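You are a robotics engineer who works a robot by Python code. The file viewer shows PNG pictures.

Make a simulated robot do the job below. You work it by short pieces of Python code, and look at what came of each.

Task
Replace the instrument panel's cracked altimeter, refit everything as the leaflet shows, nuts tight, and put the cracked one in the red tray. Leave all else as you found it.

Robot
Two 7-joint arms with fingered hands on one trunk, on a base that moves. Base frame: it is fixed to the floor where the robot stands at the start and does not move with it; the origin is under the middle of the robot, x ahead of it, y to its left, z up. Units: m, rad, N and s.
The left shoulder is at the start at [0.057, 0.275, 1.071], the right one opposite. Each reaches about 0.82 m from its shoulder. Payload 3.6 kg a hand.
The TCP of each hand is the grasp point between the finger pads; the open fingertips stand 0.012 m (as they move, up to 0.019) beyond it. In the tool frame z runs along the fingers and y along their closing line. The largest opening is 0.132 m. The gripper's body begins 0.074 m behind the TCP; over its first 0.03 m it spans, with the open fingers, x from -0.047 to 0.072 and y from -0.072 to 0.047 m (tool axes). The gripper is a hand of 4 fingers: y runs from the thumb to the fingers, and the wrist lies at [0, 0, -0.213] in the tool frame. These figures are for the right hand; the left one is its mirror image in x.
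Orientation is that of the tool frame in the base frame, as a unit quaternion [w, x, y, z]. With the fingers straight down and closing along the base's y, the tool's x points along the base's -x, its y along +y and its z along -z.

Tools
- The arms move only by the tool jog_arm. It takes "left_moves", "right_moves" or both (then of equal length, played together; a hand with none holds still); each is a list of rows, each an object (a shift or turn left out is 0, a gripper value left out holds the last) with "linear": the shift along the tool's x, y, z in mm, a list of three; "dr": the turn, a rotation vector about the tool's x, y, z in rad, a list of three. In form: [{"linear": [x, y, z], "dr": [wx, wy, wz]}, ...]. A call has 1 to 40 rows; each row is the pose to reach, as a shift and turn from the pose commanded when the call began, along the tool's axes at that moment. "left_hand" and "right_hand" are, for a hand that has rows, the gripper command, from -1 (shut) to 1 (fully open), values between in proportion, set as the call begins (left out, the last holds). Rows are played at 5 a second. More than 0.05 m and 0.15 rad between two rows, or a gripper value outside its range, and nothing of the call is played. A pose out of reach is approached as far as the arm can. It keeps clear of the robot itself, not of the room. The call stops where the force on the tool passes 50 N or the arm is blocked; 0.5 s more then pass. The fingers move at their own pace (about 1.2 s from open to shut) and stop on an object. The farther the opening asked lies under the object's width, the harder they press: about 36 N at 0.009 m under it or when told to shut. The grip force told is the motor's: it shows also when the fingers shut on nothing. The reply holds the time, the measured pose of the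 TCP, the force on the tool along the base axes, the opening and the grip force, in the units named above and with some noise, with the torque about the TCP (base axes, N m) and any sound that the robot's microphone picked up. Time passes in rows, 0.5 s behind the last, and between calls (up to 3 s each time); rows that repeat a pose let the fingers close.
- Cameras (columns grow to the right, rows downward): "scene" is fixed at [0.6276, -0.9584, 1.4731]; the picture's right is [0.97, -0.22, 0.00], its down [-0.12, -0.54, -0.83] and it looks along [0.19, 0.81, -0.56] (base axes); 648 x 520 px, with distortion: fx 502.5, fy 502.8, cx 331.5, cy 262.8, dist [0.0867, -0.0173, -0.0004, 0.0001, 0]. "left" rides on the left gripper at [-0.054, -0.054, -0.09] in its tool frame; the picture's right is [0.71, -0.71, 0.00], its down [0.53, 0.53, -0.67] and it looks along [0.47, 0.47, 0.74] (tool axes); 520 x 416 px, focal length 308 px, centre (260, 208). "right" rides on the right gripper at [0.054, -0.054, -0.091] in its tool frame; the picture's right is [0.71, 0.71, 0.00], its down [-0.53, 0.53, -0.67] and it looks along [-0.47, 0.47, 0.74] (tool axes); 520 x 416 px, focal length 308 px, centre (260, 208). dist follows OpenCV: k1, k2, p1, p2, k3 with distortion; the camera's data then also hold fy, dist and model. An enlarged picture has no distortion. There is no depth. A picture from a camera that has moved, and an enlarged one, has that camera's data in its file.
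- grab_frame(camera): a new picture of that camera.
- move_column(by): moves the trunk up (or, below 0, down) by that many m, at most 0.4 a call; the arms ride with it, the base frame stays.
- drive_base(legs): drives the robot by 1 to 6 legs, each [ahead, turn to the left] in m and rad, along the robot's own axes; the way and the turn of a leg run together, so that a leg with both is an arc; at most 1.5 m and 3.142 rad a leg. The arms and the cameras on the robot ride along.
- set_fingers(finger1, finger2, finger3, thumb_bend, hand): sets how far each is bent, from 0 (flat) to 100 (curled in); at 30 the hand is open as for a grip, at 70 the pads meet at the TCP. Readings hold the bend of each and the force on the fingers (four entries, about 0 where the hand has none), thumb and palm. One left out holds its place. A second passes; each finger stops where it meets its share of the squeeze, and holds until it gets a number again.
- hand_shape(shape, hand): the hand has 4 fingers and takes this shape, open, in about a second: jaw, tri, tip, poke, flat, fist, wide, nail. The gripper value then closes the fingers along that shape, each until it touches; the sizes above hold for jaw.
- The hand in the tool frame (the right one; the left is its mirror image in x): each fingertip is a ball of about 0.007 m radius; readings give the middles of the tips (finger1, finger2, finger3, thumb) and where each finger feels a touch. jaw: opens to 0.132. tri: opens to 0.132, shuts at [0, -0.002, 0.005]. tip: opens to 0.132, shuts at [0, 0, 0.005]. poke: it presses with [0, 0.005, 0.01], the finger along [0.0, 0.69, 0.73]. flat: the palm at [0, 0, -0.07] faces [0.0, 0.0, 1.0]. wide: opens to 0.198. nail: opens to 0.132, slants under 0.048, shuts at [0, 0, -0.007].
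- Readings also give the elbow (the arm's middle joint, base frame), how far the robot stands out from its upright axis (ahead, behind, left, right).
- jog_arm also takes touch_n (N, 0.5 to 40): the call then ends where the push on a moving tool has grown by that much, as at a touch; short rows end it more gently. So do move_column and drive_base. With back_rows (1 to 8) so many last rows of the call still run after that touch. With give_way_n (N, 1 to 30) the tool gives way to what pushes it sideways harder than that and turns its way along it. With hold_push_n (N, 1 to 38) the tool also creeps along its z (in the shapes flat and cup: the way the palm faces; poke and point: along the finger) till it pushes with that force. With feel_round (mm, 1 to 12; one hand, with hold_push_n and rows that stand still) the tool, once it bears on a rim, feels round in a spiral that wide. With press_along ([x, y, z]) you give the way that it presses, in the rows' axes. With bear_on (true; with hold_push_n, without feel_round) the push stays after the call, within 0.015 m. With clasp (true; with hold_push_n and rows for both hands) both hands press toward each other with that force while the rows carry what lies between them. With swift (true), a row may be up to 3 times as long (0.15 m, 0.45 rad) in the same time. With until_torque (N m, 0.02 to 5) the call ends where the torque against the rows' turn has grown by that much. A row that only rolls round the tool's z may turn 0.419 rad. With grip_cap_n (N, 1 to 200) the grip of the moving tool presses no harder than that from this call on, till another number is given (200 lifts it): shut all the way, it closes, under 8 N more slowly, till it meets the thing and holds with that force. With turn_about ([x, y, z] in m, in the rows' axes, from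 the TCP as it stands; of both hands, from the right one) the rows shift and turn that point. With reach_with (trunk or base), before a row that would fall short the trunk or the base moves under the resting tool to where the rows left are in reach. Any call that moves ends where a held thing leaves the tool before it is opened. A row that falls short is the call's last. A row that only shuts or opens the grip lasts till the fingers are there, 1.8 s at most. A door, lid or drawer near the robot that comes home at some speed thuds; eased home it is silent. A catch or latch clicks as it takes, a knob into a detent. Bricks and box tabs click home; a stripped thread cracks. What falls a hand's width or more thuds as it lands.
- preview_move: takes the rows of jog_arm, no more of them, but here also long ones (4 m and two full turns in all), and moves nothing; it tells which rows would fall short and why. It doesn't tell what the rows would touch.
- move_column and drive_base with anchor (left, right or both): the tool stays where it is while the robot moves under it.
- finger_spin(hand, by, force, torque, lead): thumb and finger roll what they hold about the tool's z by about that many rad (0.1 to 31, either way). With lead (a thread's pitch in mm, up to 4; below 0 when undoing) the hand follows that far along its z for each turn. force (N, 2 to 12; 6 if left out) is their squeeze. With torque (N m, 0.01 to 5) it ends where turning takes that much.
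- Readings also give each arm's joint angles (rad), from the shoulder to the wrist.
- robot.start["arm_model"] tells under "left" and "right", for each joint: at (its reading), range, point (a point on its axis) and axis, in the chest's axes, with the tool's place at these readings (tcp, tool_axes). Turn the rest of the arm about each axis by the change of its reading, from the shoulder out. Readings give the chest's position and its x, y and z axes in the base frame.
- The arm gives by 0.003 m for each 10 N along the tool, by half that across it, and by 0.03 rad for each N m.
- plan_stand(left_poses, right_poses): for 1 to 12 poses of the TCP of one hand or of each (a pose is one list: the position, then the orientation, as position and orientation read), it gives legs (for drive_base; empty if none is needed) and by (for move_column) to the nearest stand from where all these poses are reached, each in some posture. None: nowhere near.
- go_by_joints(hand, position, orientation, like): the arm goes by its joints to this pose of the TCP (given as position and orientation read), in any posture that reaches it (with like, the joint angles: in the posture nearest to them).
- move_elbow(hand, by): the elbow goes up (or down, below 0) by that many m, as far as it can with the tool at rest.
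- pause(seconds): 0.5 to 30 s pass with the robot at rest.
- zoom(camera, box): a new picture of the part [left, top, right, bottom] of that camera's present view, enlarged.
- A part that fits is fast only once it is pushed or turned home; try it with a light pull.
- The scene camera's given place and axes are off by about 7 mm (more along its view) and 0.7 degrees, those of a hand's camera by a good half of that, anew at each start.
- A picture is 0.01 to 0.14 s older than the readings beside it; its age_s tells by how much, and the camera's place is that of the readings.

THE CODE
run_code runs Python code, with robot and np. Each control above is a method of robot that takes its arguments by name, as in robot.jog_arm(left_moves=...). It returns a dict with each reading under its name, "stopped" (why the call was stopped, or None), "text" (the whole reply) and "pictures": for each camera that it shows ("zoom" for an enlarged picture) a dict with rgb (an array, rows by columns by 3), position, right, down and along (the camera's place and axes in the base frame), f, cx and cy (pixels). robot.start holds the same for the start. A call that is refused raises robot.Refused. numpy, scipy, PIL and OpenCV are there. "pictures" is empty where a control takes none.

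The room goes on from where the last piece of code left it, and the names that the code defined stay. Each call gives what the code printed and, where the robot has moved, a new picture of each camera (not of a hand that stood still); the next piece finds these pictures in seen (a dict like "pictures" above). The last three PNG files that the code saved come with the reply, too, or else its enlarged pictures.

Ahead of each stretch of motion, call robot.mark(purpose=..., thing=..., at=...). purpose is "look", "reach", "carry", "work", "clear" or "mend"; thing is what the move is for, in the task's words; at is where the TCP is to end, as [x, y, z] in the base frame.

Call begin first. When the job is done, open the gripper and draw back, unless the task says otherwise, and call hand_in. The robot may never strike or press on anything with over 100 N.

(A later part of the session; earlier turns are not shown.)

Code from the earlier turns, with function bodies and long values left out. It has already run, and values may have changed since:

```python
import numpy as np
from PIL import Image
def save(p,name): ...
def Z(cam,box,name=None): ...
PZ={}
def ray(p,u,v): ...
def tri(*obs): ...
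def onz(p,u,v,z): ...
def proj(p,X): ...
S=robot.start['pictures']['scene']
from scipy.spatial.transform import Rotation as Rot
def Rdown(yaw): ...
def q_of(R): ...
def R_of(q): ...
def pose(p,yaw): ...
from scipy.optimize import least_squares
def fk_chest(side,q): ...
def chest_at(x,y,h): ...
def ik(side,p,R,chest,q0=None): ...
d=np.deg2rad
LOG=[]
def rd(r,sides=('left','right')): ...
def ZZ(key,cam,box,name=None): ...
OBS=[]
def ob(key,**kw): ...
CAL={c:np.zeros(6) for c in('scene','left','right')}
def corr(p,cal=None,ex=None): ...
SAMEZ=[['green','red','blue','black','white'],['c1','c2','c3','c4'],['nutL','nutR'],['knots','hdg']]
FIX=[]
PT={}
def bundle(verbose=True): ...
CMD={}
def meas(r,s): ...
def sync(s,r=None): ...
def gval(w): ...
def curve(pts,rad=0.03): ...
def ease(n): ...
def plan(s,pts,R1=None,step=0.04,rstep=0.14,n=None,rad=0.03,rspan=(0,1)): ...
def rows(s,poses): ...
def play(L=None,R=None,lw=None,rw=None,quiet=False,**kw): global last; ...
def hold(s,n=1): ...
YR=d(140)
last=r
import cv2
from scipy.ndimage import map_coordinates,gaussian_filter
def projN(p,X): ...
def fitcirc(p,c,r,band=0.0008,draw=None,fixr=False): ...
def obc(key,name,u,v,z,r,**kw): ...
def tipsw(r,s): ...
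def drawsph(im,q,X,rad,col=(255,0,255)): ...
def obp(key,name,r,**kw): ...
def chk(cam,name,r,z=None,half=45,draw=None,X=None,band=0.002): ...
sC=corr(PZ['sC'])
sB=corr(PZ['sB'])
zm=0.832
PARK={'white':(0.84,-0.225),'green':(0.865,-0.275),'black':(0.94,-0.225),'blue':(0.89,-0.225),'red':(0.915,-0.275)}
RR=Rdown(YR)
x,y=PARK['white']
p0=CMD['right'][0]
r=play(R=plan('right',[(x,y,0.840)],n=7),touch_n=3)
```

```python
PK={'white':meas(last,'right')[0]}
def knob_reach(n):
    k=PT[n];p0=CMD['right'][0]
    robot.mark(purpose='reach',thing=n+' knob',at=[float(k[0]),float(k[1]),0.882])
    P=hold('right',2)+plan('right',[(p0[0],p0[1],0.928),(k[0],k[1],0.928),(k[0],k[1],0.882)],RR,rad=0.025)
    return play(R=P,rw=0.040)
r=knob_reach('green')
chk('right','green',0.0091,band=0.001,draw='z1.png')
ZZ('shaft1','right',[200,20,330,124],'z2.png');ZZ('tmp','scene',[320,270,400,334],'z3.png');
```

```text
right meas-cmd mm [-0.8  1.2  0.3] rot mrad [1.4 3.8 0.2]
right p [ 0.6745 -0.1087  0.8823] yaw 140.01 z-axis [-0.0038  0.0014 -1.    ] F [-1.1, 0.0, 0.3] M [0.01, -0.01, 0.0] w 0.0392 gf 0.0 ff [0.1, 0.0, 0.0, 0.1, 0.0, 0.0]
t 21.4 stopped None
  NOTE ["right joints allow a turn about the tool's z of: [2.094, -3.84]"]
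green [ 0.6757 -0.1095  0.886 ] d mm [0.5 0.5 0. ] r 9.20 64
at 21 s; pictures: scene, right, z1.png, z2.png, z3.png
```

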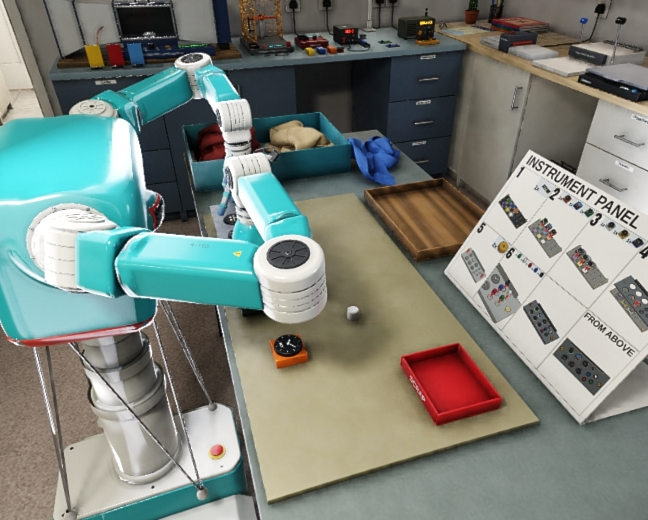

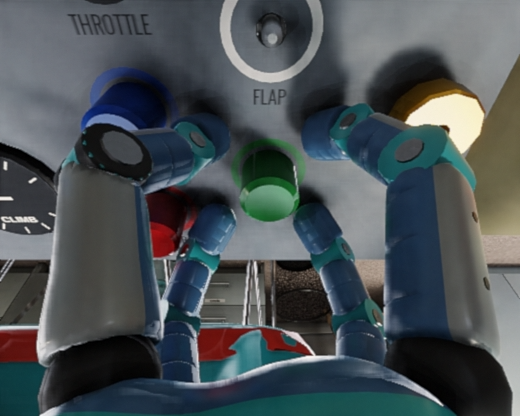

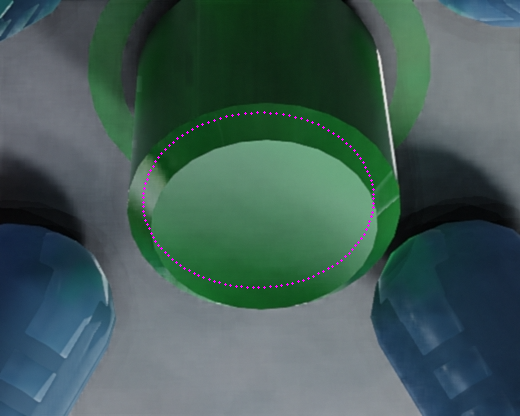

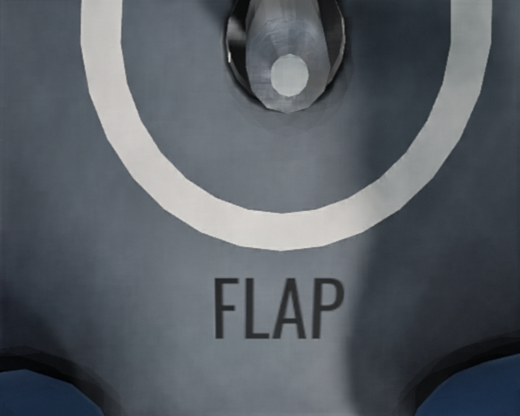

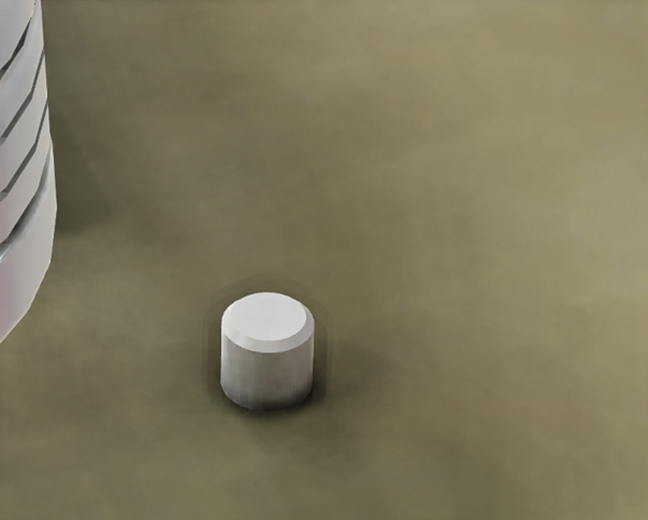

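```python
chk('right','green',0.0091,band=0.0008,draw='z1.png',X=PT['green']+[-0.0015,0,0])
chk('left','nutL',0.0033,band=0.001)
p=ZZ('tmp','scene',[225,245,330,325],'z2.png')
p=ZZ('tmp2','right',[200,0,340,112])
print(fitcirc(p,[0.727,-0.1057,0.865],0.0158,band=0.002,draw='z3.png'))
print(PZ['tmp2']['position'],last['right_position'])
```

```text
green [ 0.6732 -0.1102  0.886 ] d mm [-0.6 -0.2  0. ] r 9.17 109
nutL [0.6757 0.218  0.8817] d mm [0.5 0.1 0. ] r 3.26 120
(array([ 0.726 , -0.1058,  0.865 ]), np.float64(0.015733680224303805), np.int64(79))
[ 0.7509 -0.1023  0.9739] [0.6745, -0.1087, 0.8823]
at 21 s; pictures: z1.png, z2.png, z3.png
```

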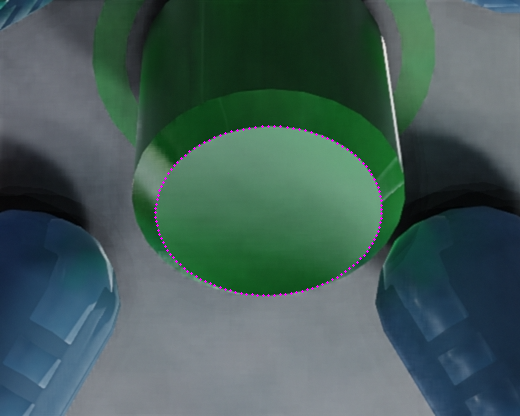

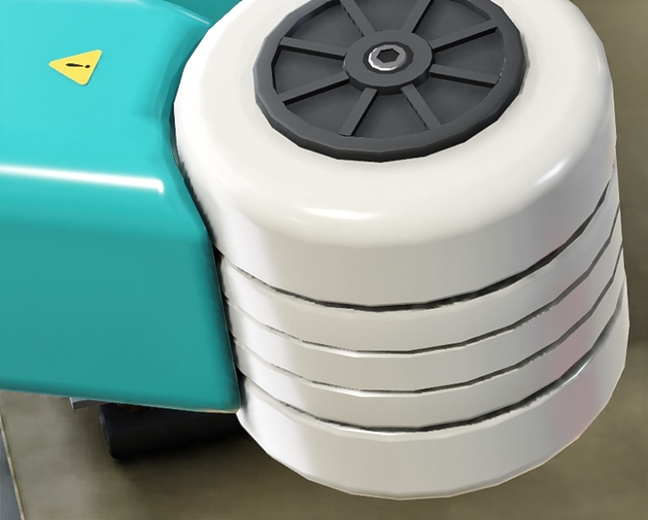

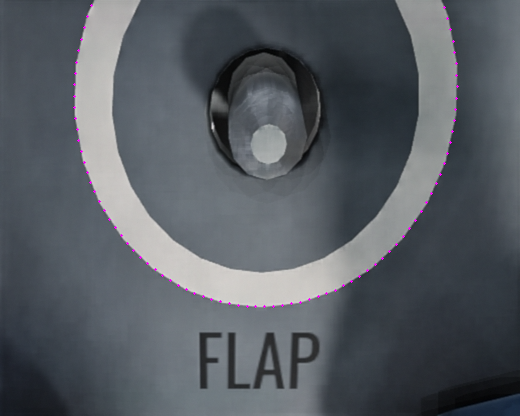

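```python
import re,ast
def parse(text):
    o={}
    for l in text.split('\n'):
        if ': ' in l:
            k,v=l.split(': ',1)
            try:o[k]=ast.literal_eval(v)
            except Exception:pass
    return o
R_drive={'right_position':[0.7632,-0.1788,1.0795],'right_orientation':[-0.001,-0.047,0.999,0.0],'left_position':[0.7477,0.0992,1.0292],'left_orientation':[-0.001,-0.046,0.999,0.0]}
src={}
for k in['r1','r2','r3','r4']:src[k]=robot.start
for k in['r5','r6','r7','l1','l2','l3']:src[k]=R_drive
for k in['r8','r9','r10','r11','l4','l5','l6']:src[k]=parse(LOG[0])
for k in['r12','r13','l7','l8']:src[k]=parse(LOG[1])
for k in['shaft1','tmp2']:src[k]=last
for k,r_ in src.items():
    p=PZ[k];p['tcp']=meas(r_,p['cam'])
for k in['r1','r5','r8','r12','tmp2','l1','l4','l7']:
    p=PZ[k];t,R=p['tcp'];print(k,R.T@(p['position']-t),R.T@p['right'],R.T@p['along'])
g=robot.grab_frame(camera='left')['pictures']['left'];t,R=meas(last,'left');print('left now',R.T@(g['position']-t),g['position'],PZ['l7']['position'])
a=cv2.cvtColor(PZ['s1']['rgb'],cv2.COLOR_RGB2GRAY).astype(np.float32);b=cv2.cvtColor(PZ['tmp']['rgb'],cv2.COLOR_RGB2GRAY).astype(np.float32)
Image.fromarray(np.vstack([PZ['s1']['rgb'][390:490,0:220],PZ['tmp']['rgb'][390:490,0:220]])).resize((880,800),Image.BICUBIC).save('z1.png')
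```

```text
r1 [ 0.0551 -0.0552 -0.0902] [0.7077 0.7065 0.0005] [-0.4723  0.4725  0.7441]
r5 [ 0.0554 -0.0537 -0.0902] [0.7069 0.7074 0.0004] [-0.4736  0.473   0.743 ]
r8 [ 0.0538 -0.0545 -0.0897] [0.7074 0.7067 0.0007] [-0.4719  0.4717  0.7448]
r12 [ 0.0549 -0.055  -0.0897] [0.7064 0.7078 0.0017] [-0.4742  0.4715  0.7436]
tmp2 [ 0.0541 -0.0539 -0.0919] [ 0.707   0.7073 -0.0002] [-0.4721  0.4723  0.7444]
l1 [-0.0547 -0.0531 -0.0898] [ 0.7068 -0.7074  0.0018] [0.4714 0.473  0.7443]
l4 [-0.0552 -0.0552 -0.0907] [ 0.7064 -0.7079  0.0005] [0.4732 0.4728 0.7434]
l7 [-0.0559 -0.0548 -0.0915] [ 0.708  -0.7061 -0.0016] [0.471  0.4707 0.746 ]
left now [-0.0559 -0.0548 -0.0914] [0.7538 0.2258 0.9729] [0.7538 0.2256 0.9728]
at 21 s; pictures: z1.png
```

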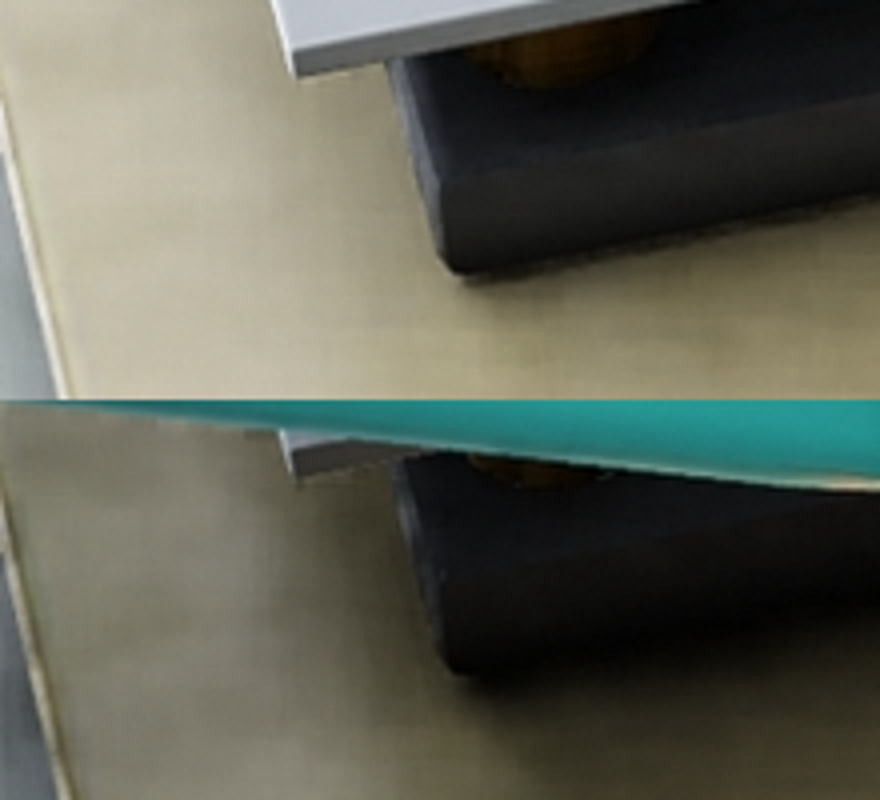

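```python
NOM={'right':np.array([0.0545,-0.0545,-0.0905]),'left':np.array([-0.0545,-0.0545,-0.0905])}
NB={'right':np.array([[0.70711,0.70711,0],[-0.52637,0.52637,-0.66773],[-0.47216,0.47216,0.7444]]).T,'left':np.array([[0.70711,-0.70711,0],[0.52637,0.52637,-0.66773],[0.47216,0.47216,0.7444]]).T}
ALPHA=1.0
def toolR(p):
    B=np.array([p['right'],p['down'],p['along']],float).T;U,_,Vt=np.linalg.svd(B@NB[p['cam']].T);return U@Vt
def corr(p,cal=None,ex=None):
    c=CAL[p['cam']] if cal is None else cal
    if ex is not None: c=c+ex
    if '_B' not in p:
        B=np.array([p['right'],p['down'],p['along']],float).T;U,_,Vt=np.linalg.svd(B);p['_B']=U@Vt
    B=p['_B'];pos=np.array(p['position'])
    if 'tcp' in p and p['cam']!='scene':
        pos=ALPHA*pos+(1-ALPHA)*(p['tcp'][0]+B@NB[p['cam']].T@NOM[p['cam']])
    B2=B@Rot.from_rotvec(c[3:]).as_matrix()
    q=dict(p);q['position']=pos+B@c[:3];q['right'],q['down'],q['along']=B2.T
    return q
def ZZ(key,cam,box,name=None):
    p=Z(cam,box,name);p['cam']=cam
    if cam!='scene':p['tcp']=meas(last,cam)
    PZ[key]=p;return p
PZ['r14']=PZ['tmp2'];ZZ('r15','right',[215,155,325,243])
obc('r15','green',*proj(corr(PZ['r15']),[0.6732,-0.1102,0.886]),0.886,0.0091)
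obc('r14','wring',*proj(corr(PZ['r14']),[0.726,-0.1058,0.865]),0.865,0.0157)
obc('r12','wring',*proj(corr(PZ['r12']),[0.7272,-0.1057,0.865]),0.865,0.0157)
obc('r8','wring',*proj(corr(PZ['r8']),[0.727,-0.1057,0.865]),0.865,0.0157)
obc('r5','wring',*proj(corr(PZ['r5']),[0.727,-0.1057,0.865]),0.865,0.0157)
SAMEZ[1].append('wring')
for ALPHA in(1.0,0.5,0.0):
    print('ALPHA',ALPHA);bundle(False);print(PT['white'],PT['wring'],PT['green'],PT['nutL'],CAL['right']*1000,CAL['left']*1000)
```

```text
r15 green [256.7 234.2] r 9.17 inl 113 [ 0.6732 -0.1102  0.886 ]
r14 wring [264.8 113.8] r 15.73 inl 80 [ 0.726  -0.1058  0.865 ]
r12 wring [256.3 172.4] r 15.48 inl 86 [ 0.7273 -0.1056  0.865 ]
r8 wring [261.3 202.5] r 15.59 inl 84 [ 0.7267 -0.1056  0.865 ]
r5 wring [143.7 298.7] r 15.53 inl 88 [ 0.7273 -0.1053  0.865 ]
ALPHA 1.0
  big hdg s2 [ 4.9 -0.8]
  big knots l1 [2.6 0.1]
  big white r5 [-2.8  1.1]
cost 44.113562754099846 n 50
[ 0.727  -0.1057  0.8861] [ 0.7272 -0.1056  0.8656] [ 0.675  -0.11    0.8864] [0.6752 0.2182 0.8821] [-1.7472 -0.6878  1.9915 -7.8491 -4.4134  2.8485] [-4.6729  0.6679 -3.7914  8.343   7.318   1.144 ]
ALPHA 0.5
  big hdg s2 [ 4.3 -0.5]
  big white r5 [-2.7  1. ]
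cost 30.646962845658024 n 50
[ 0.7272 -0.1061  0.886 ] [ 0.7273 -0.106   0.8655] [ 0.6753 -0.1103  0.8862] [0.6753 0.2172 0.8821] [-1.2504 -0.8264  2.1802 -7.1027 -6.1367  3.5416] [-3.6039  0.4695 -4.5364  8.75    4.8755  2.7882]
ALPHA 0.0
  big hdg s2 [ 3.4 -0.1]
cost 29.561607447431136 n 50
[ 0.7273 -0.1065  0.886 ] [ 0.7275 -0.1064  0.8654] [ 0.6757 -0.1106  0.8861] [0.6754 0.2161 0.8821] [-0.7566 -0.8667  2.5266 -6.1955 -7.8852  4.2303] [-2.4365  0.3551 -5.3246  9.3362  2.417   4.682 ]
at 21 s; pictures: 085_zoom.png
```

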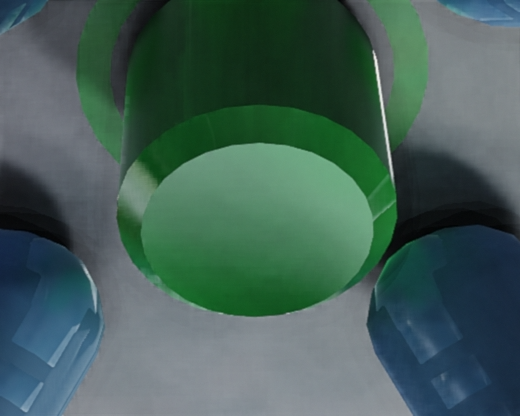

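```python
ALPHA=0.4
import inspect
def bundle(verbose=True):
    names=sorted({o[0] for o in OBS});cams=['scene','left','right']
    def gid(k):
        p=PZ[k];return (p['cam'],)+tuple(np.round(np.array(p['tcp'][0])/0.003).astype(int))
    groups=sorted({gid(o[1]) for o in OBS if PZ[o[1]]['cam']!='scene'},key=str);gi={k:groups.index(gid(k)) for k in {o[1] for o in OBS} if PZ[k]['cam']!='scene'}
    X0=[]
    for n in names:
        o=[(corr(PZ[k]),u,v) for m,k,u,v in OBS if m==n]
        X0.append(PT[n] if n in PT else (tri(*o)[0] if len(o)>1 else onz(*o[0],0.866)))
    ng=len(groups);x0=np.r_[np.concatenate([CAL[c] for c in cams]),np.zeros(3*ng),np.ravel(X0)]
    def f(x,show=False):
        cal={c:x[6*i:6*i+6] for i,c in enumerate(cams)};G=x[18:18+3*ng].reshape(-1,3);P=dict(zip(names,x[18+3*ng:].reshape(-1,3)))
        cache={};res=[]
        for n,k,u,v in OBS:
            if k not in cache: cache[k]=corr(PZ[k],cal[PZ[k]['cam']],None if k not in gi else np.r_[G[gi[k]],0,0,0])
            e=(proj(cache[k],P[n])-[u,v]);res+=list(e/1.3)
            if show and np.abs(e).max()>2.5: print('  big',n,k,e.round(1))
        for c in cams:
            s=1 if c=='scene' else 0.55
            res+=list(cal[c][:3]/(0.005*s))+list(cal[c][3:]/(0.008*s))
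        res+=list((G/0.0004).ravel())
        for g in SAMEZ:
            g=[n for n in g if n in P]
            if len(g)>1:
                z=np.array([P[n][2] for n in g]);res+=list((z-z.mean())/0.0002)
        for n,a,v,s in FIX: res.append((P[n][a]-v)/s)
        return np.array(res)
    s=least_squares(f,x0,x_scale=0.001,loss='soft_l1',f_scale=2.0)
    f(s.x,True)
    cov=np.linalg.pinv(s.jac.T@s.jac);sd=np.sqrt(np.diag(cov))
    for i,c in enumerate(cams):
        CAL[c]=s.x[6*i:6*i+6]
        if verbose: print(c,(CAL[c]*1000).round(1),'+-',(sd[6*i:6*i+6]*1000).round(1))
    for i,n in enumerate(names):
        j=18+3*ng+3*i;PT[n]=s.x[j:j+3]
        if verbose: print(n,PT[n],(sd[j:j+3]*1000).round(1))
    print('cost',s.cost,'n',len(OBS))
bundle()
def chk(cam,name,r,half=45,draw=None,X=None,band=0.001,key='tmp'):
    g=robot.grab_frame(camera=cam)['pictures'][cam];g['cam']=cam;g['tcp']=meas(last,cam)
    X=PT[name] if X is None else np.array(X)
    u,v=proj(corr(g),X);u=int(np.clip(u,half*1.25,520-half*1.25));v=int(np.clip(v,half,416-half))
    p=ZZ(key,cam,[int(u-half*1.25),v-half,int(u+half*1.25),v+half])
    best=None
    for dx,dy in[(0,0),(1,0),(-1,0),(0,1),(0,-1),(1,1),(-1,-1),(1,-1),(-1,1)]:
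        try:o=fitcirc(p,X+np.array([dx,dy,0])*0.0013,r,band=band)
        except Exception:continue
        sc=o[2]-abs(o[1]-r)*60000
        if best is None or sc>best[0]:best=(sc,o)
    c,rr,inl=fitcirc(p,best[1][0],best[1][1],band=0.0005,draw=draw);print(name,c,'d mm',((c-X)*1000).round(1),'r %.2f'%(rr*1000),inl);return c,rr
def knob_pull(n):
    p0,R0=CMD['right']
    robot.mark(purpose='work',thing=n+' knob',at=[float(p0[0]),float(p0[1]),0.895])
    r=play(R=hold('right',5)+[(p0+[0,0,z],R0) for z in (0.001,0.003,0.007,0.013)],rw=0.0,grip_cap_n=15)
    print(r['right_fingertips'],r.get('right_touch'));return r
def knob_park(n):
    x,y=PARK[n];p0=CMD['right'][0]
    robot.mark(purpose='carry',thing=n+' knob',at=[x,y,0.847])
    play(R=plan('right',[(p0[0],p0[1],0.925),(x,y,0.925),(x,y,0.853)],RR,rad=0.03),quiet=True)
    r=play(R=plan('right',[(x,y,0.841)],n=5),touch_n=2.5);PK[n]=meas(r,'right')[0]
    print(r['right_fingertips'],r.get('right_touch'));return r
r=knob_pull('green')
if 'pop' in r['text']: knob_park('green')
```

```text
big hdg s2 [ 4.  -0.4]
scene [-0.6 -0.8  7.4 -6.5  3.7  6. ] +- [2.6 2.5 3.4 2.1 2.5 2.5]
left [-3.1  0.5 -4.6  8.6  3.4  3.2] +- [1.2 1.6 1.9 3.6 3.2 3.3]
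right [-1.3 -0.8  2.3 -6.7 -6.   3.8] +- [0.6 1.5 1.6 1.4 2.3 1.7]
black [ 0.7455 -0.0561  0.886 ] [0.4 0.4 2.2]
blue [ 0.6974 -0.0602  0.886 ] [0.4 0.5 2.2]
c1 [ 0.623  -0.1941  0.8653] [0.5 0.4 2.2]
c2 [ 0.7976 -0.1794  0.8654] [0.5 0.4 2.2]
c3 [0.5881 0.235  0.8654] [0.9 1.3 2.2]
c4 [0.7627 0.2492 0.8654] [1.  1.2 2.2]
green [ 0.6754 -0.1103  0.8862] [0.4 0.3 2.2]
hdg [0.6535 0.0749 0.8713] [0.8 0.9 2.2]
knots [0.7143 0.1549 0.8714] [0.8 1.  2.1]
nutL [0.6752 0.2169 0.8821] [0.8 1.1 2.2]
nutR [ 0.7059 -0.1622  0.8821] [0.4 0.4 2.2]
red [ 0.6493 -0.0642  0.886 ] [0.6 0.6 2.2]
white [ 0.7272 -0.1062  0.886 ] [0.4 0.4 2.2]
wring [ 0.7274 -0.1061  0.8655] [0.4 0.4 2.2]
cost 28.02920018885002 n 50
right meas-cmd mm [ 0.9  0.7 -1.4] rot mrad [1.4 3.8 0.2]
right p [ 0.6762 -0.1092  0.8936] yaw 140.01 z-axis [-0.0038  0.0014 -1.    ] F [-0.3, -0.4, 0.3] M [0.0, -0.02, -0.01] w 0.0171 gf 10.7 ff [11.2, 11.5, 8.8, 0.0, 7.5, 0.1]
t 24.7 stopped None
  NOTE ["right joints allow a turn about the tool's z of: [2.094, -3.84]", 'heard: pop']
[[0.0158, 0.0005, 0.0058], [-0.0005, 0.0161, 0.0048], [-0.013, -0.0008, 0.0034], [-0.0006, -0.0122, 0.0032]] [[0.0134, 0.0004, 0.0047], [0.0011, 0.0121, 0.0047], [-0.0088, 0.0004, 0.0047], [0.0011, -0.0086, 0.0036]]
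  NOTE ["right joints allow a turn about the tool's z of: [2.967, -2.967]"]
right meas-cmd mm [-0.9  0.2  4.1] rot mrad [1.4 3.8 0.2]
right p [ 0.8641 -0.2748  0.8451] yaw 140.01 z-axis [-0.0038  0.0014 -1.    ] F [-0.7, -0.1, 0.5] M [-0.01, 0.01, 0.01] w 0.0193 gf 11.8 ff [14.5, 14.2, 8.5, 0.0, 7.8, 0.0]
t 28.9 stopped stopped in row 5 (right hand): the force on the tool changed by as much as was asked; the commanded pose now lies on the row's line, as far along as the tool got
  NOTE ["right joints allow a turn about the tool's z of: [2.967, -2.967]", "stopped in row 5 (right hand): the force on the tool changed by as much as was asked; the commanded pose now lies on the row's line, as far along as the tool got"]
[[0.0163, 0.0, 0.0048], [-0.0005, 0.0161, 0.0048], [-0.013, 0.0002, 0.0039], [-0.0006, -0.0122, 0.0032]] [[0.0123, 0.0002, 0.0045], [0.0012, 0.0117, 0.0042], [-0.0109, 0.001, 0.0034], [0.001, -0.0102, 0.0031]]
at 29 s; pictures: scene, right
```

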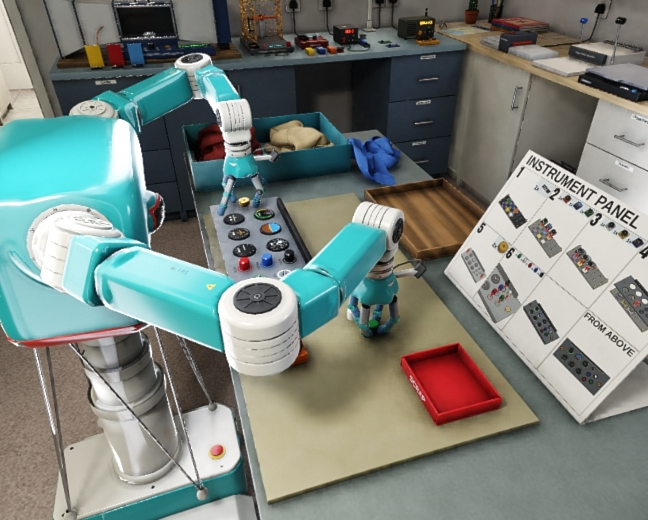

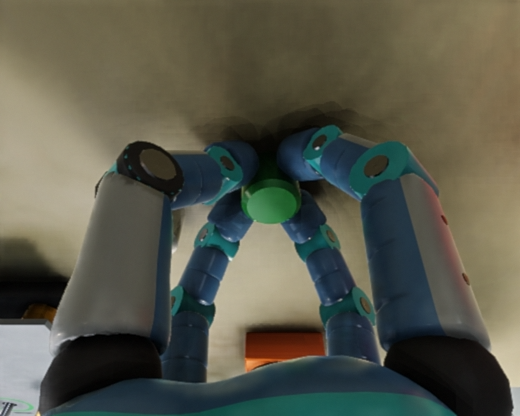

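```python
def fit3d(p,c,circles,n0=(0,0,1),draw=None,bands=(14,8,4,3),free_n=True,thr=0.25):
    # circles: list of (radius, offset along the axis, (a0,a1) arc in deg or None); returns centre, axis
    q=corr(p);img=gaussian_filter(p['rgb'].astype(float),(0.8,0.8,0));H,W=img.shape[:2]
    x=np.r_[np.array(c,float),n0[0],n0[1]]
    def pts(x):
        n=np.array([x[3],x[4],1.]);n/=np.linalg.norm(n);a=np.cross([0,1,0],n);a/=np.linalg.norm(a);b=np.cross(n,a);U=[];Tn=[]
        for r,h,arc in circles:
            th=np.radians(np.arange(0,360,3) if arc is None else np.arange(arc[0],arc[1],3))
            f=lambda t:projN(q,x[:3]+h*n+r*(np.cos(t)[:,None]*a+np.sin(t)[:,None]*b))
            U.append(f(th));Tn.append(f(th+0.01)-f(th-0.01))
        U=np.vstack(U);Tn=np.vstack(Tn);N=np.stack([Tn[:,1],-Tn[:,0]],1);return U,N/np.linalg.norm(N,axis=1)[:,None],n
    for b in bands:
        U,N,_=pts(x);t=np.linspace(-b,b,4*b+1);uv=U[:,None]+t[None,:,None]*N[:,None]
        ok=((uv[...,0]>1)&(uv[...,0]<W-2)&(uv[...,1]>1)&(uv[...,1]<H-2)).all(1)
        V=np.stack([map_coordinates(img[...,k],[uv[...,1],uv[...,0]],order=1,mode='nearest') for k in range(3)],-1)
        G=np.linalg.norm(np.gradient(V,axis=1),axis=2);j=G[:,1:-1].argmax(1)+1;g=G.max(1);ok&=g>thr*np.median(g[ok])
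        E=uv[np.arange(len(U)),j]
        s=least_squares(lambda y:np.r_[((pts(y)[0]-E)*N).sum(1)[ok],(y[3:]-np.array(n0[:2]))*(5 if free_n else 5000)],x,loss='cauchy',f_scale=max(0.8,b/6),x_scale=[.001,.001,.001,.01,.01]);x=s.x
    U,N,n=pts(x);inl=int((np.abs(s.fun[:-2])<1.2).sum())
    if draw:
        im=p['rgb'].copy()
        for u,v in U: cv2.circle(im,(int(round(u)),int(round(v))),1,(255,0,255),-1)
        Image.fromarray(im).save(draw)
    return x[:3],n,inl
def tcp_of(p):
    q=corr(p,np.zeros(6));R=toolR(p);return q['position']-R@NOM[p['cam']],R
def inhand(cam='right',draw='z1.png',circles=[(0.0091,0,None)],z0=0.006,box=(205,150,325,246)):
    p=ZZ('tmp',cam,box);t,R=tcp_of(p);best=None
    for dx in(-.002,0,.002):
      for dy in(-.002,0,.002):
        try:o=fit3d(p,t+[dx,dy,z0],circles)
        except Exception:continue
        if best is None or o[2]>best[2]:best=o
    c,n,inl=fit3d(p,best[0],circles,n0=best[1],bands=(4,3),draw=draw)
    print('top',c,'rel tcp mm',((c-t)*1000).round(1),'axis',n,'tilt deg %.1f'%np.degrees(np.arccos(n[2])),'inl',inl);return c,n,t
inhand();
for k,nm in(('r12','white'),('r15','green'),('r8','white')):print(k,fit3d(PZ[k],PT[nm],[(0.0091,0,None)]))
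```

```text
top [ 0.8642 -0.2772  0.8492] rel tcp mm [ 0.4 -2.3  4.1] axis [ 0.0109 -0.0271  0.9996] tilt deg 1.7 inl 111
r12 (array([ 0.7264, -0.1063,  0.8849]), array([ 0.0105, -0.0042,  0.9999]), 101)
r15 (array([ 0.6745, -0.1103,  0.8856]), array([ 0.0025, -0.0022,  1.    ]), 112)
r8 (array([ 0.7286, -0.1059,  0.8891]), array([ 0.0278, -0.0755,  0.9968]), 71)
at 29 s; pictures: z1.png
```

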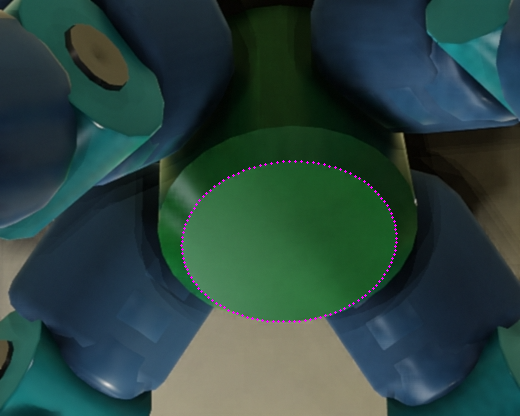

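```python
PKV={'green':np.array([0.8642,-0.2772])}
r=knob_reach('black')
c,n,t=inhand(draw='z1.png',z0=0.004,box=(205,140,325,236))
if np.linalg.norm((c-t)[:2])<0.003:
    r=knob_pull('black')
    if 'pop' in r['text']:
        knob_park('black');c,n,t=inhand(draw='z2.png');PKV['black']=c[:2]
```

```text
right meas-cmd mm [-0.2  0.8  7. ] rot mrad [ -4.1 -11.3  -4.2]
right p [ 0.7453 -0.0553  0.889 ] yaw 139.76 z-axis [ 0.0113 -0.0041 -0.9999] F [-5.5, -2.1, 15.4] M [-0.35, -0.51, -0.19] w 0.0399 gf 0.1 ff [15.8, 0.0, 0.1, 0.0, 0.2, 0.1]
t 32.8 stopped None
  NOTE ["right joints allow a turn about the tool's z of: [2.269, -3.665]"]
top [ 0.7531 -0.0526  0.9028] rel tcp mm [ 8.7  2.5 13.7] axis [-0.1693 -0.0792  0.9824] tilt deg 10.8 inl 56
at 33 s; pictures: scene, right, z1.png
```

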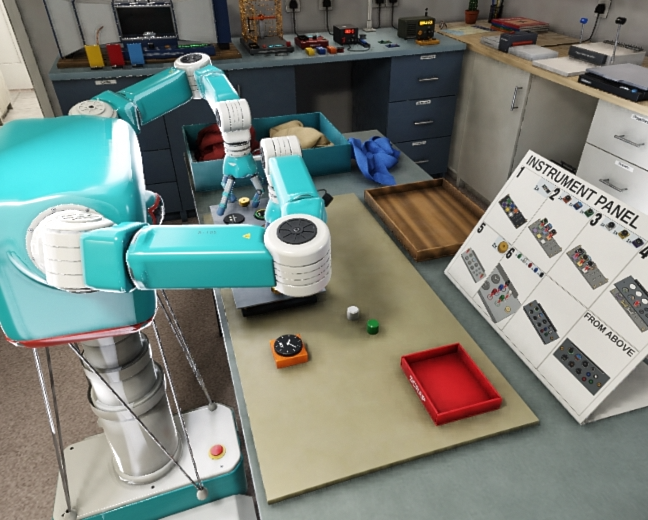

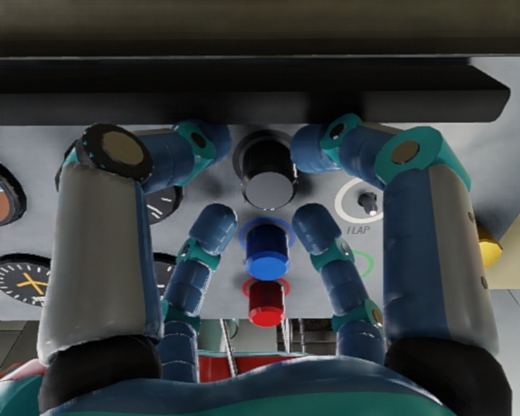

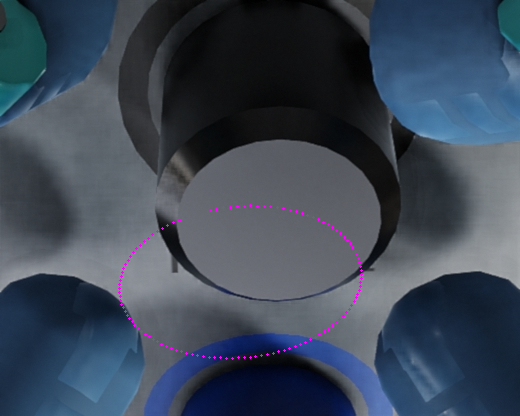

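```python
print(last['right_fingertips'],last.get('right_touch'))
t,R=meas(last,'right');print('touch world',[t+R@np.array(a) for a in last['right_touch'] if a is not None and len(a)==3])
ZZ('r16','right',[400,40,520,136],'z1.png')
print('bottom front',tri((corr(PZ['s1']),533,199),(corr(PZ['r7']),329,319)))
print('top front',tri((corr(PZ['s1']),531,165),(corr(PZ['r7']),335,367)))
print('top back',tri((corr(PZ['s1']),563,166),(corr(PZ['r7']),300,406)))
ex=(PT['c2']-PT['c1']+PT['c4']-PT['c3']);ey=(PT['c3']-PT['c1']+PT['c4']-PT['c2']);print(np.degrees(np.arctan2(ex[1],ex[0])),np.degrees(np.arctan2(-ey[0],ey[1])),np.linalg.norm(ex)/2,np.linalg.norm(ey)/2)
PSI=np.arctan2(-ey[0],ey[1]);EX=np.array([np.cos(PSI),np.sin(PSI),0]);EY=np.array([-np.sin(PSI),np.cos(PSI),0])
O=(PT['c1']+PT['c2']+PT['c3']+PT['c4'])/4
def loc(X): X=np.array(X)-O;return np.array([X@EX,X@EY,X[2]])
def wor(x,y,z=0): return O+x*EX+y*EY+[0,0,z]
for n in PT: print(n,(loc(PT[n])*1000).round(1))
g=ZZ('r17','right',[0,0,520,416])
for uv in[(260,123),(260,93),(260,56)]:print(uv,[loc(onz(corr(g),*uv,z))*1000 for z in(0.8655,0.880,0.885)])
im=Image.fromarray(PZ['s1']['rgb'][90:240,480:630]).resize((900,900),Image.BICUBIC).point(lambda a:min(255,a*2));im.save('z2.png')
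```

```text
[[0.0219, 0.0005, 0.003], [-0.0002, 0.0253, 0.005], [-0.0267, 0.0003, 0.005], [-0.0002, -0.0268, 0.0042]] [[0.0378, -0.0021, -0.0022], None, None, None]
touch world [array([ 0.7755, -0.0781,  0.8916])]
bottom front (array([ 0.7801, -0.1247,  0.8678]), [np.float64(0.4), np.float64(0.4)])
top front (array([ 0.7814, -0.1209,  0.8791]), [np.float64(1.3), np.float64(1.3)])
top back (array([ 0.7928, -0.1168,  0.8741]), [np.float64(1.2), np.float64(1.2)])
4.729468471501221 4.653009186952436 0.17515598407159136 0.43022397724400985
black [ 45.7 -87.7  20.6]
blue [ -2.6 -88.   20.6]
c1 [ -87.6 -215.4   -0.1]
c2 [  87.6 -214.9    0. ]
c3 [-87.6 215.1   0. ]
c4 [ 87.6 215.1   0. ]
green [ -28.6 -136.1   20.8]
hdg [-35.4  50.3   5.9]
knots [ 31.7 125.    6. ]
nutL [ -2.3 190.   16.7]
nutR [  -2.4 -190.3   16.7]
red [-50.9 -88.1  20.6]
white [  23.3 -136.2   20.6]
wring [  23.6 -136.1    0.1]
(260, 123) [array([ 64.3278, -85.0066,   0.0959]), array([ 71.4842, -84.9742,  14.5959]), array([ 73.9519, -84.963 ,  19.5959])]
(260, 93) [array([ 76.176 , -85.0798,   0.0959]), array([ 81.8066, -85.038 ,  14.5959]), array([ 83.7482, -85.0235,  19.5959])]
(260, 56) [array([ 88.8217, -85.1579,   0.0959]), array([ 92.8239, -85.106 ,  14.5959]), array([ 94.2039, -85.0882,  19.5959])]
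at 33 s; pictures: z1.png, z2.png
```

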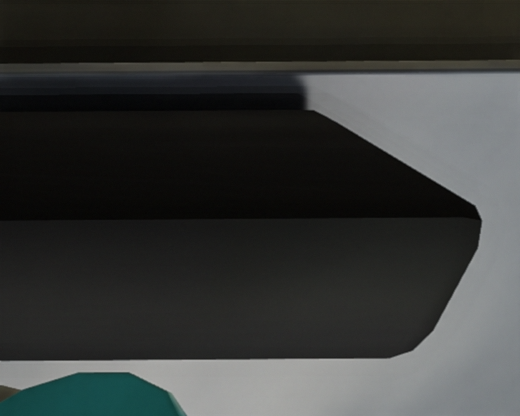

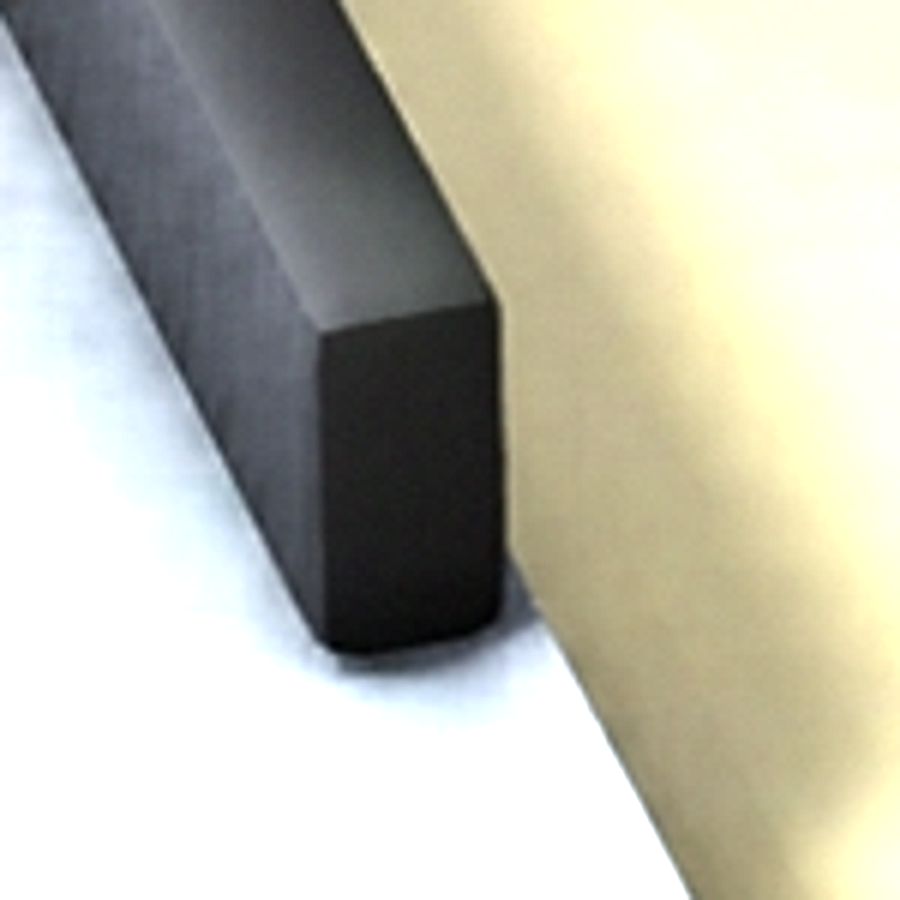

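```python
print('top front',tri((corr(PZ['s1']),533.3,145.3),(corr(PZ['r7']),335,367)))
for nm,uv in dict(bf=(534,198),bb=(563,194)).items():print(nm,loc(onz(corr(PZ['s1']),*uv,O[2]))*1000)
print('back bottom',loc(onz(corr(PZ['r16']),312,110,O[2]))*1000)
for z in(0.888,0.890,0.892):print(z,[(loc(onz(corr(PZ['r16']),*uv,z))*1000).round(1) for uv in[(470,218),(300,358)]])
# hand camera in the tool frame
def camtool(side,p=None):
    c=CAL[side];B=NB[side];B2=B@Rot.from_rotvec(c[3:]).as_matrix()
    return dict(position=NOM[side]+B@c[:3],right=B2[:,0],down=B2[:,1],along=B2[:,2],f=308 if p is None else p['f'],cx=260 if p is None else p['cx'],cy=208 if p is None else p['cy'])
def onpl(q,u,v,ax,val):
    o,dd=ray(q,u,v);return o+dd*(val-o[ax])/dd[ax]
ct=camtool('right')
for nm,uv in dict(dip_open40=(196,138),pip_open40=(120,149),dip_grip=(228,156),pip_grip=(155,163),dip_132=(77,50),pip_132=(70,132)).items():
    print(nm,[(onpl(ct,*uv,0,v)*1000).round(1) for v in(0.007,0.009)])
for nm,uv in dict(dip_open40=(347,121),pip_open40=(409,150),dip_now=(338,129),pip_now=(405,152),dip_grip=(319,143),pip_grip=(374,167)).items():
    print('f1',nm,[(onpl(ct,*uv,1,-v)*1000).round(1) for v in(0.007,0.009)])
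ZZ('tmp','scene',[205,150,280,225],'z1.png');ZZ('tmp','right',[150,90,400,290],'z2.png');
```

```text
top front (array([ 0.7803, -0.125 ,  0.8895]), [np.float64(0.0), np.float64(0.0)])
bf [  75.5338 -155.3515    0.    ]
bb [  85.3666 -156.1672    0.    ]
back bottom [  85.1913 -158.9419    0.    ]
0.888 [array([  85.1, -157.9,   22.6]), array([  75. , -150.9,   22.6])]
0.89 [array([  85.9, -156.3,   24.6]), array([  76. , -149.5,   24.6])]
0.892 [array([  86.7, -154.7,   26.6]), array([  77. , -148. ,   26.6])]
dip_open40 [array([  7. , -36.1,  -7.3]), array([  9. , -36.9, -10.9])]
pip_open40 [array([  7. , -51.6, -31.2]), array([  9. , -51.7, -33.7])]
dip_grip [array([  7. , -24.1,  -3.9]), array([  9. , -25.4,  -7.5])]
pip_grip [array([  7. , -43.8, -28.4]), array([  9. , -44.3, -31. ])]
dip_132 [array([  7. , -70.7,  -9. ]), array([  9. , -70. , -12.4])]
pip_132 [array([  7. , -60.4, -35.2]), array([  9. , -60.1, -37.5])]
f1 dip_open40 [array([40.8, -7. , -3.8]), array([41.3, -9. , -7.3])]
f1 pip_open40 [array([ 50.2,  -7. , -30.6]), array([ 50.3,  -9. , -33. ])]
f1 dip_now [array([37.5, -7. , -4.2]), array([38.2, -9. , -7.7])]
f1 pip_now [array([ 49.3,  -7. , -30.4]), array([ 49.5,  -9. , -32.8])]
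f1 dip_grip [array([30.4, -7. , -3.7]), array([31.4, -9. , -7.3])]
f1 pip_grip [array([ 42.2,  -7. , -28.7]), array([ 42.6,  -9. , -31.2])]
at 33 s; pictures: z1.png, z2.png
```

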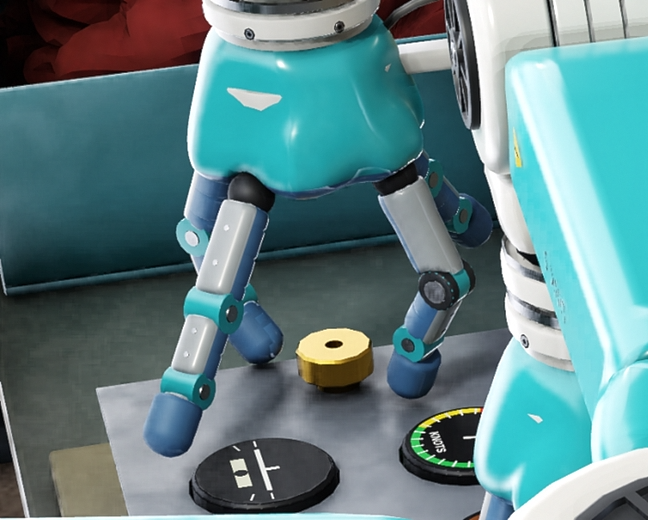

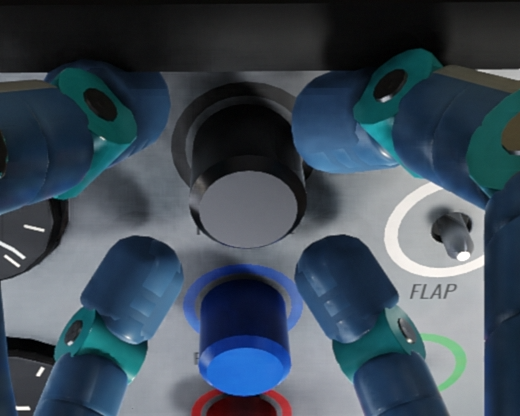

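```python
RB=Rdown(d(135))
k=PT['black']
robot.mark(purpose='mend',thing='black knob',at=[float(k[0]),float(k[1]),0.8845])
P=[(np.array([k[0]-0.001,k[1],0.890]),RR),(np.array([k[0]-0.001,k[1],0.890]),Rdown(d(138))),(np.array([k[0]-0.001,k[1],0.888]),Rdown(d(136))),(np.array([k[0]-0.001,k[1],0.886]),RB),(np.array([k[0]-0.0007,k[1],0.8845]),RB)]
r=play(R=P,rw=0.027)
print(r['right_fingertips'],r.get('right_touch'))
chk('right','black',0.0091,draw='z1.png');
```

```text
right meas-cmd mm [0.6 0.2 0. ] rot mrad [ 4.5  0.3 -6.8]
right p [ 0.7454 -0.0559  0.8845] yaw 134.61 z-axis [-0.0003  0.0045 -1.    ] F [-2.3, 0.3, 1.4] M [-0.05, -0.04, -0.02] w 0.0253 gf 0.1 ff [2.8, 0.1, 0.0, 0.0, 0.0, 0.0]
t 34.3 stopped None
  NOTE ["right joints allow a turn about the tool's z of: [2.094, -3.665]"]
[[0.0184, 0.0001, 0.0052], [0.0002, 0.0208, 0.0064], [-0.0206, 0.0006, 0.0049], [-0.0001, -0.0198, 0.0061]] [[0.0379, -0.0042, -0.0052], None, None, None]
black [ 0.7468 -0.0571  0.886 ] d mm [ 1.3 -1.1  0. ] r 8.94 114
at 34 s; pictures: scene, right, z1.png
```

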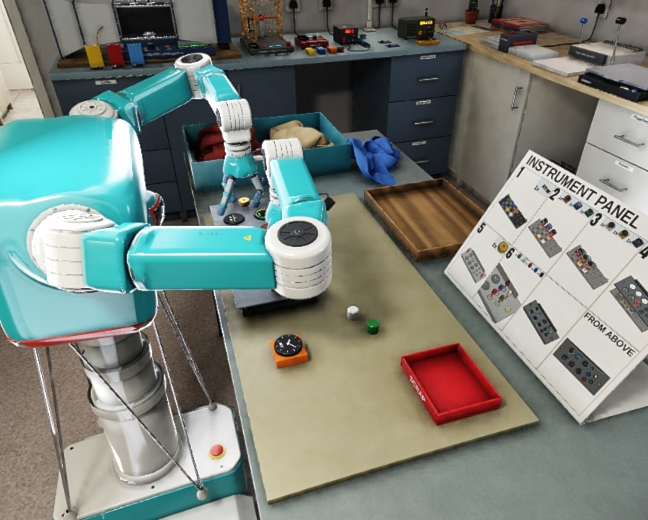

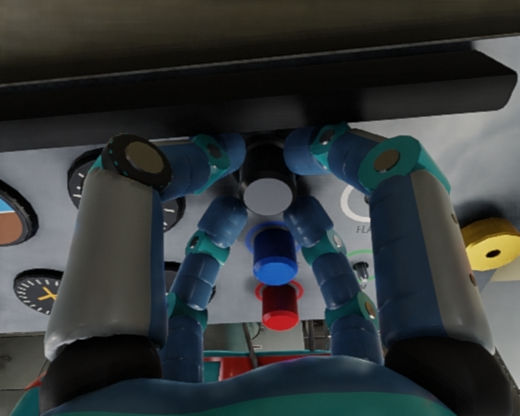

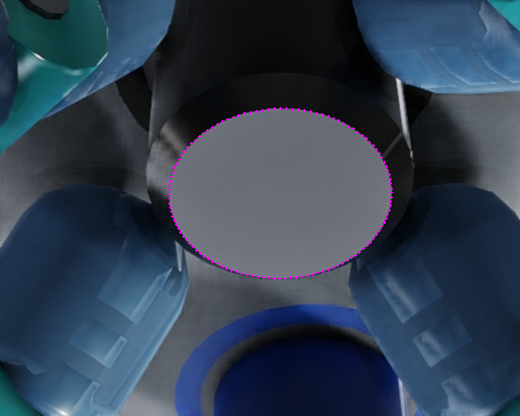

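```python
def inhand(cam='right',draw='z1.png',circles=[(0.009,0,None)],X=None,half=48):
    g=robot.grab_frame(camera=cam)['pictures'][cam];g['cam']=cam;g['tcp']=meas(last,cam);t,R=tcp_of(g)
    X=t+[0,0,0.004] if X is None else np.array(X);u,v=proj(corr(g),X)
    p=ZZ('tmp',cam,[int(u-half*1.25),int(v-half),int(u+half*1.25),int(v+half)]);best=None
    for dx in(-.004,-.002,0,.002,.004):
      for dy in(-.002,0,.002):
        try:o=fit3d(p,X+[dx,dy,0],circles,bands=(12,6,3))
        except Exception:continue
        if best is None or o[2]>best[2]:best=o
    c,n,inl=fit3d(p,best[0],circles,n0=best[1],bands=(4,3),draw=draw)
    print('top',c,'rel tcp mm',((c-t)*1000).round(1),'axis',n,'tilt deg %.1f'%np.degrees(np.arccos(n[2])),'inl',inl);return c,n,t
def knob_park(n,zt=0.847,R=None):
    x,y=PARK[n];p0=CMD['right'][0]
    robot.mark(purpose='carry',thing=n+' knob',at=[x,y,zt])
    play(R=plan('right',[(p0[0],p0[1],0.930),(x,y,0.930),(x,y,zt+0.006)],RR if R is None else R,rad=0.025),quiet=True)
    r=play(R=plan('right',[(x,y,zt-0.006)],n=5),touch_n=2.5);PK[n]=meas(r,'right')[0]
    print(r['right_fingertips'],r.get('right_touch'));return r
def basechk(name='z3.png'):
    p=Z('scene',[225,245,330,325])
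    Image.fromarray(np.vstack([PZ['s1']['rgb'][380:480,0:220],p['rgb'][380:480,0:220]])).resize((880,800),Image.BICUBIC).point(lambda a:min(255,int(a*1.4))).save(name)
basechk()
r=knob_pull('black')
if 'pop' in r['text']:
    inhand(draw='z1.png');knob_park('black',0.848,RB);c,n,t=inhand(draw='z2.png');PKV['black']=c[:2]
```

```text
right meas-cmd mm [0.6 1.5 0.5] rot mrad [ 4.5  0.3 -5. ]
right p [ 0.7454 -0.0546  0.898 ] yaw 134.72 z-axis [-0.0003  0.0045 -1.    ] F [-0.5, -0.2, -0.3] M [-0.01, -0.02, 0.01] w 0.0164 gf 15.2 ff [13.2, 14.1, 12.7, 0.0, 14.0, 0.0]
t 36.7 stopped None
  NOTE ["right joints allow a turn about the tool's z of: [2.094, -3.665]", 'heard: pop']
[[0.0141, 0.0, 0.0044], [-0.0003, 0.0156, 0.0051], [-0.015, 0.0005, 0.0042], [0.0004, -0.0142, 0.0055]] [[0.0116, 0.0003, 0.004], [0.0002, 0.0125, 0.006], [-0.0102, 0.0002, 0.0058], [-0.0003, -0.01, 0.0059]]
top [ 0.7451 -0.0552  0.8999] rel tcp mm [ 0.4 -0.7  1.4] axis [ 0.008  -0.0199  0.9998] tilt deg 1.2 inl 114
  NOTE ["right joints allow a turn about the tool's z of: [2.967, -2.793]"]
right meas-cmd mm [-1.3  0.1  7.3] rot mrad [ 4.5  0.3 -5. ]
right p [ 0.9387 -0.2249  0.8493] yaw 134.72 z-axis [-0.0003  0.0045 -1.    ] F [0.1, -0.3, 0.2] M [-0.01, -0.02, 0.01] w 0.0164 gf 15.3 ff [12.4, 13.9, 13.3, 0.1, 14.0, 0.1]
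t 40.6 stopped stopped in row 4 (right hand): the force on the tool changed by as much as was asked; the commanded pose now lies on the row's line, as far along as the tool got
  NOTE ["right joints allow a turn about the tool's z of: [2.967, -2.793]", "stopped in row 4 (right hand): the force on the tool changed by as much as was asked; the commanded pose now lies on the row's line, as far along as the tool got"]
[[0.015, 0.0002, 0.0051], [-0.0003, 0.0156, 0.0051], [-0.0141, -0.0002, 0.0056], [0.0004, -0.0142, 0.0055]] [[0.0113, -0.0005, 0.0059], [0.0002, 0.0107, 0.0058], [-0.0113, 0.0007, 0.005], [-0.0006, -0.0098, 0.0055]]
top [ 0.9388 -0.2261  0.8506] rel tcp mm [ 0.6 -0.7  1.2] axis [ 0.0188 -0.0197  0.9996] tilt deg 1.6 inl 108
at 41 s; pictures: scene, right, z3.png, z1.png, z2.png
```

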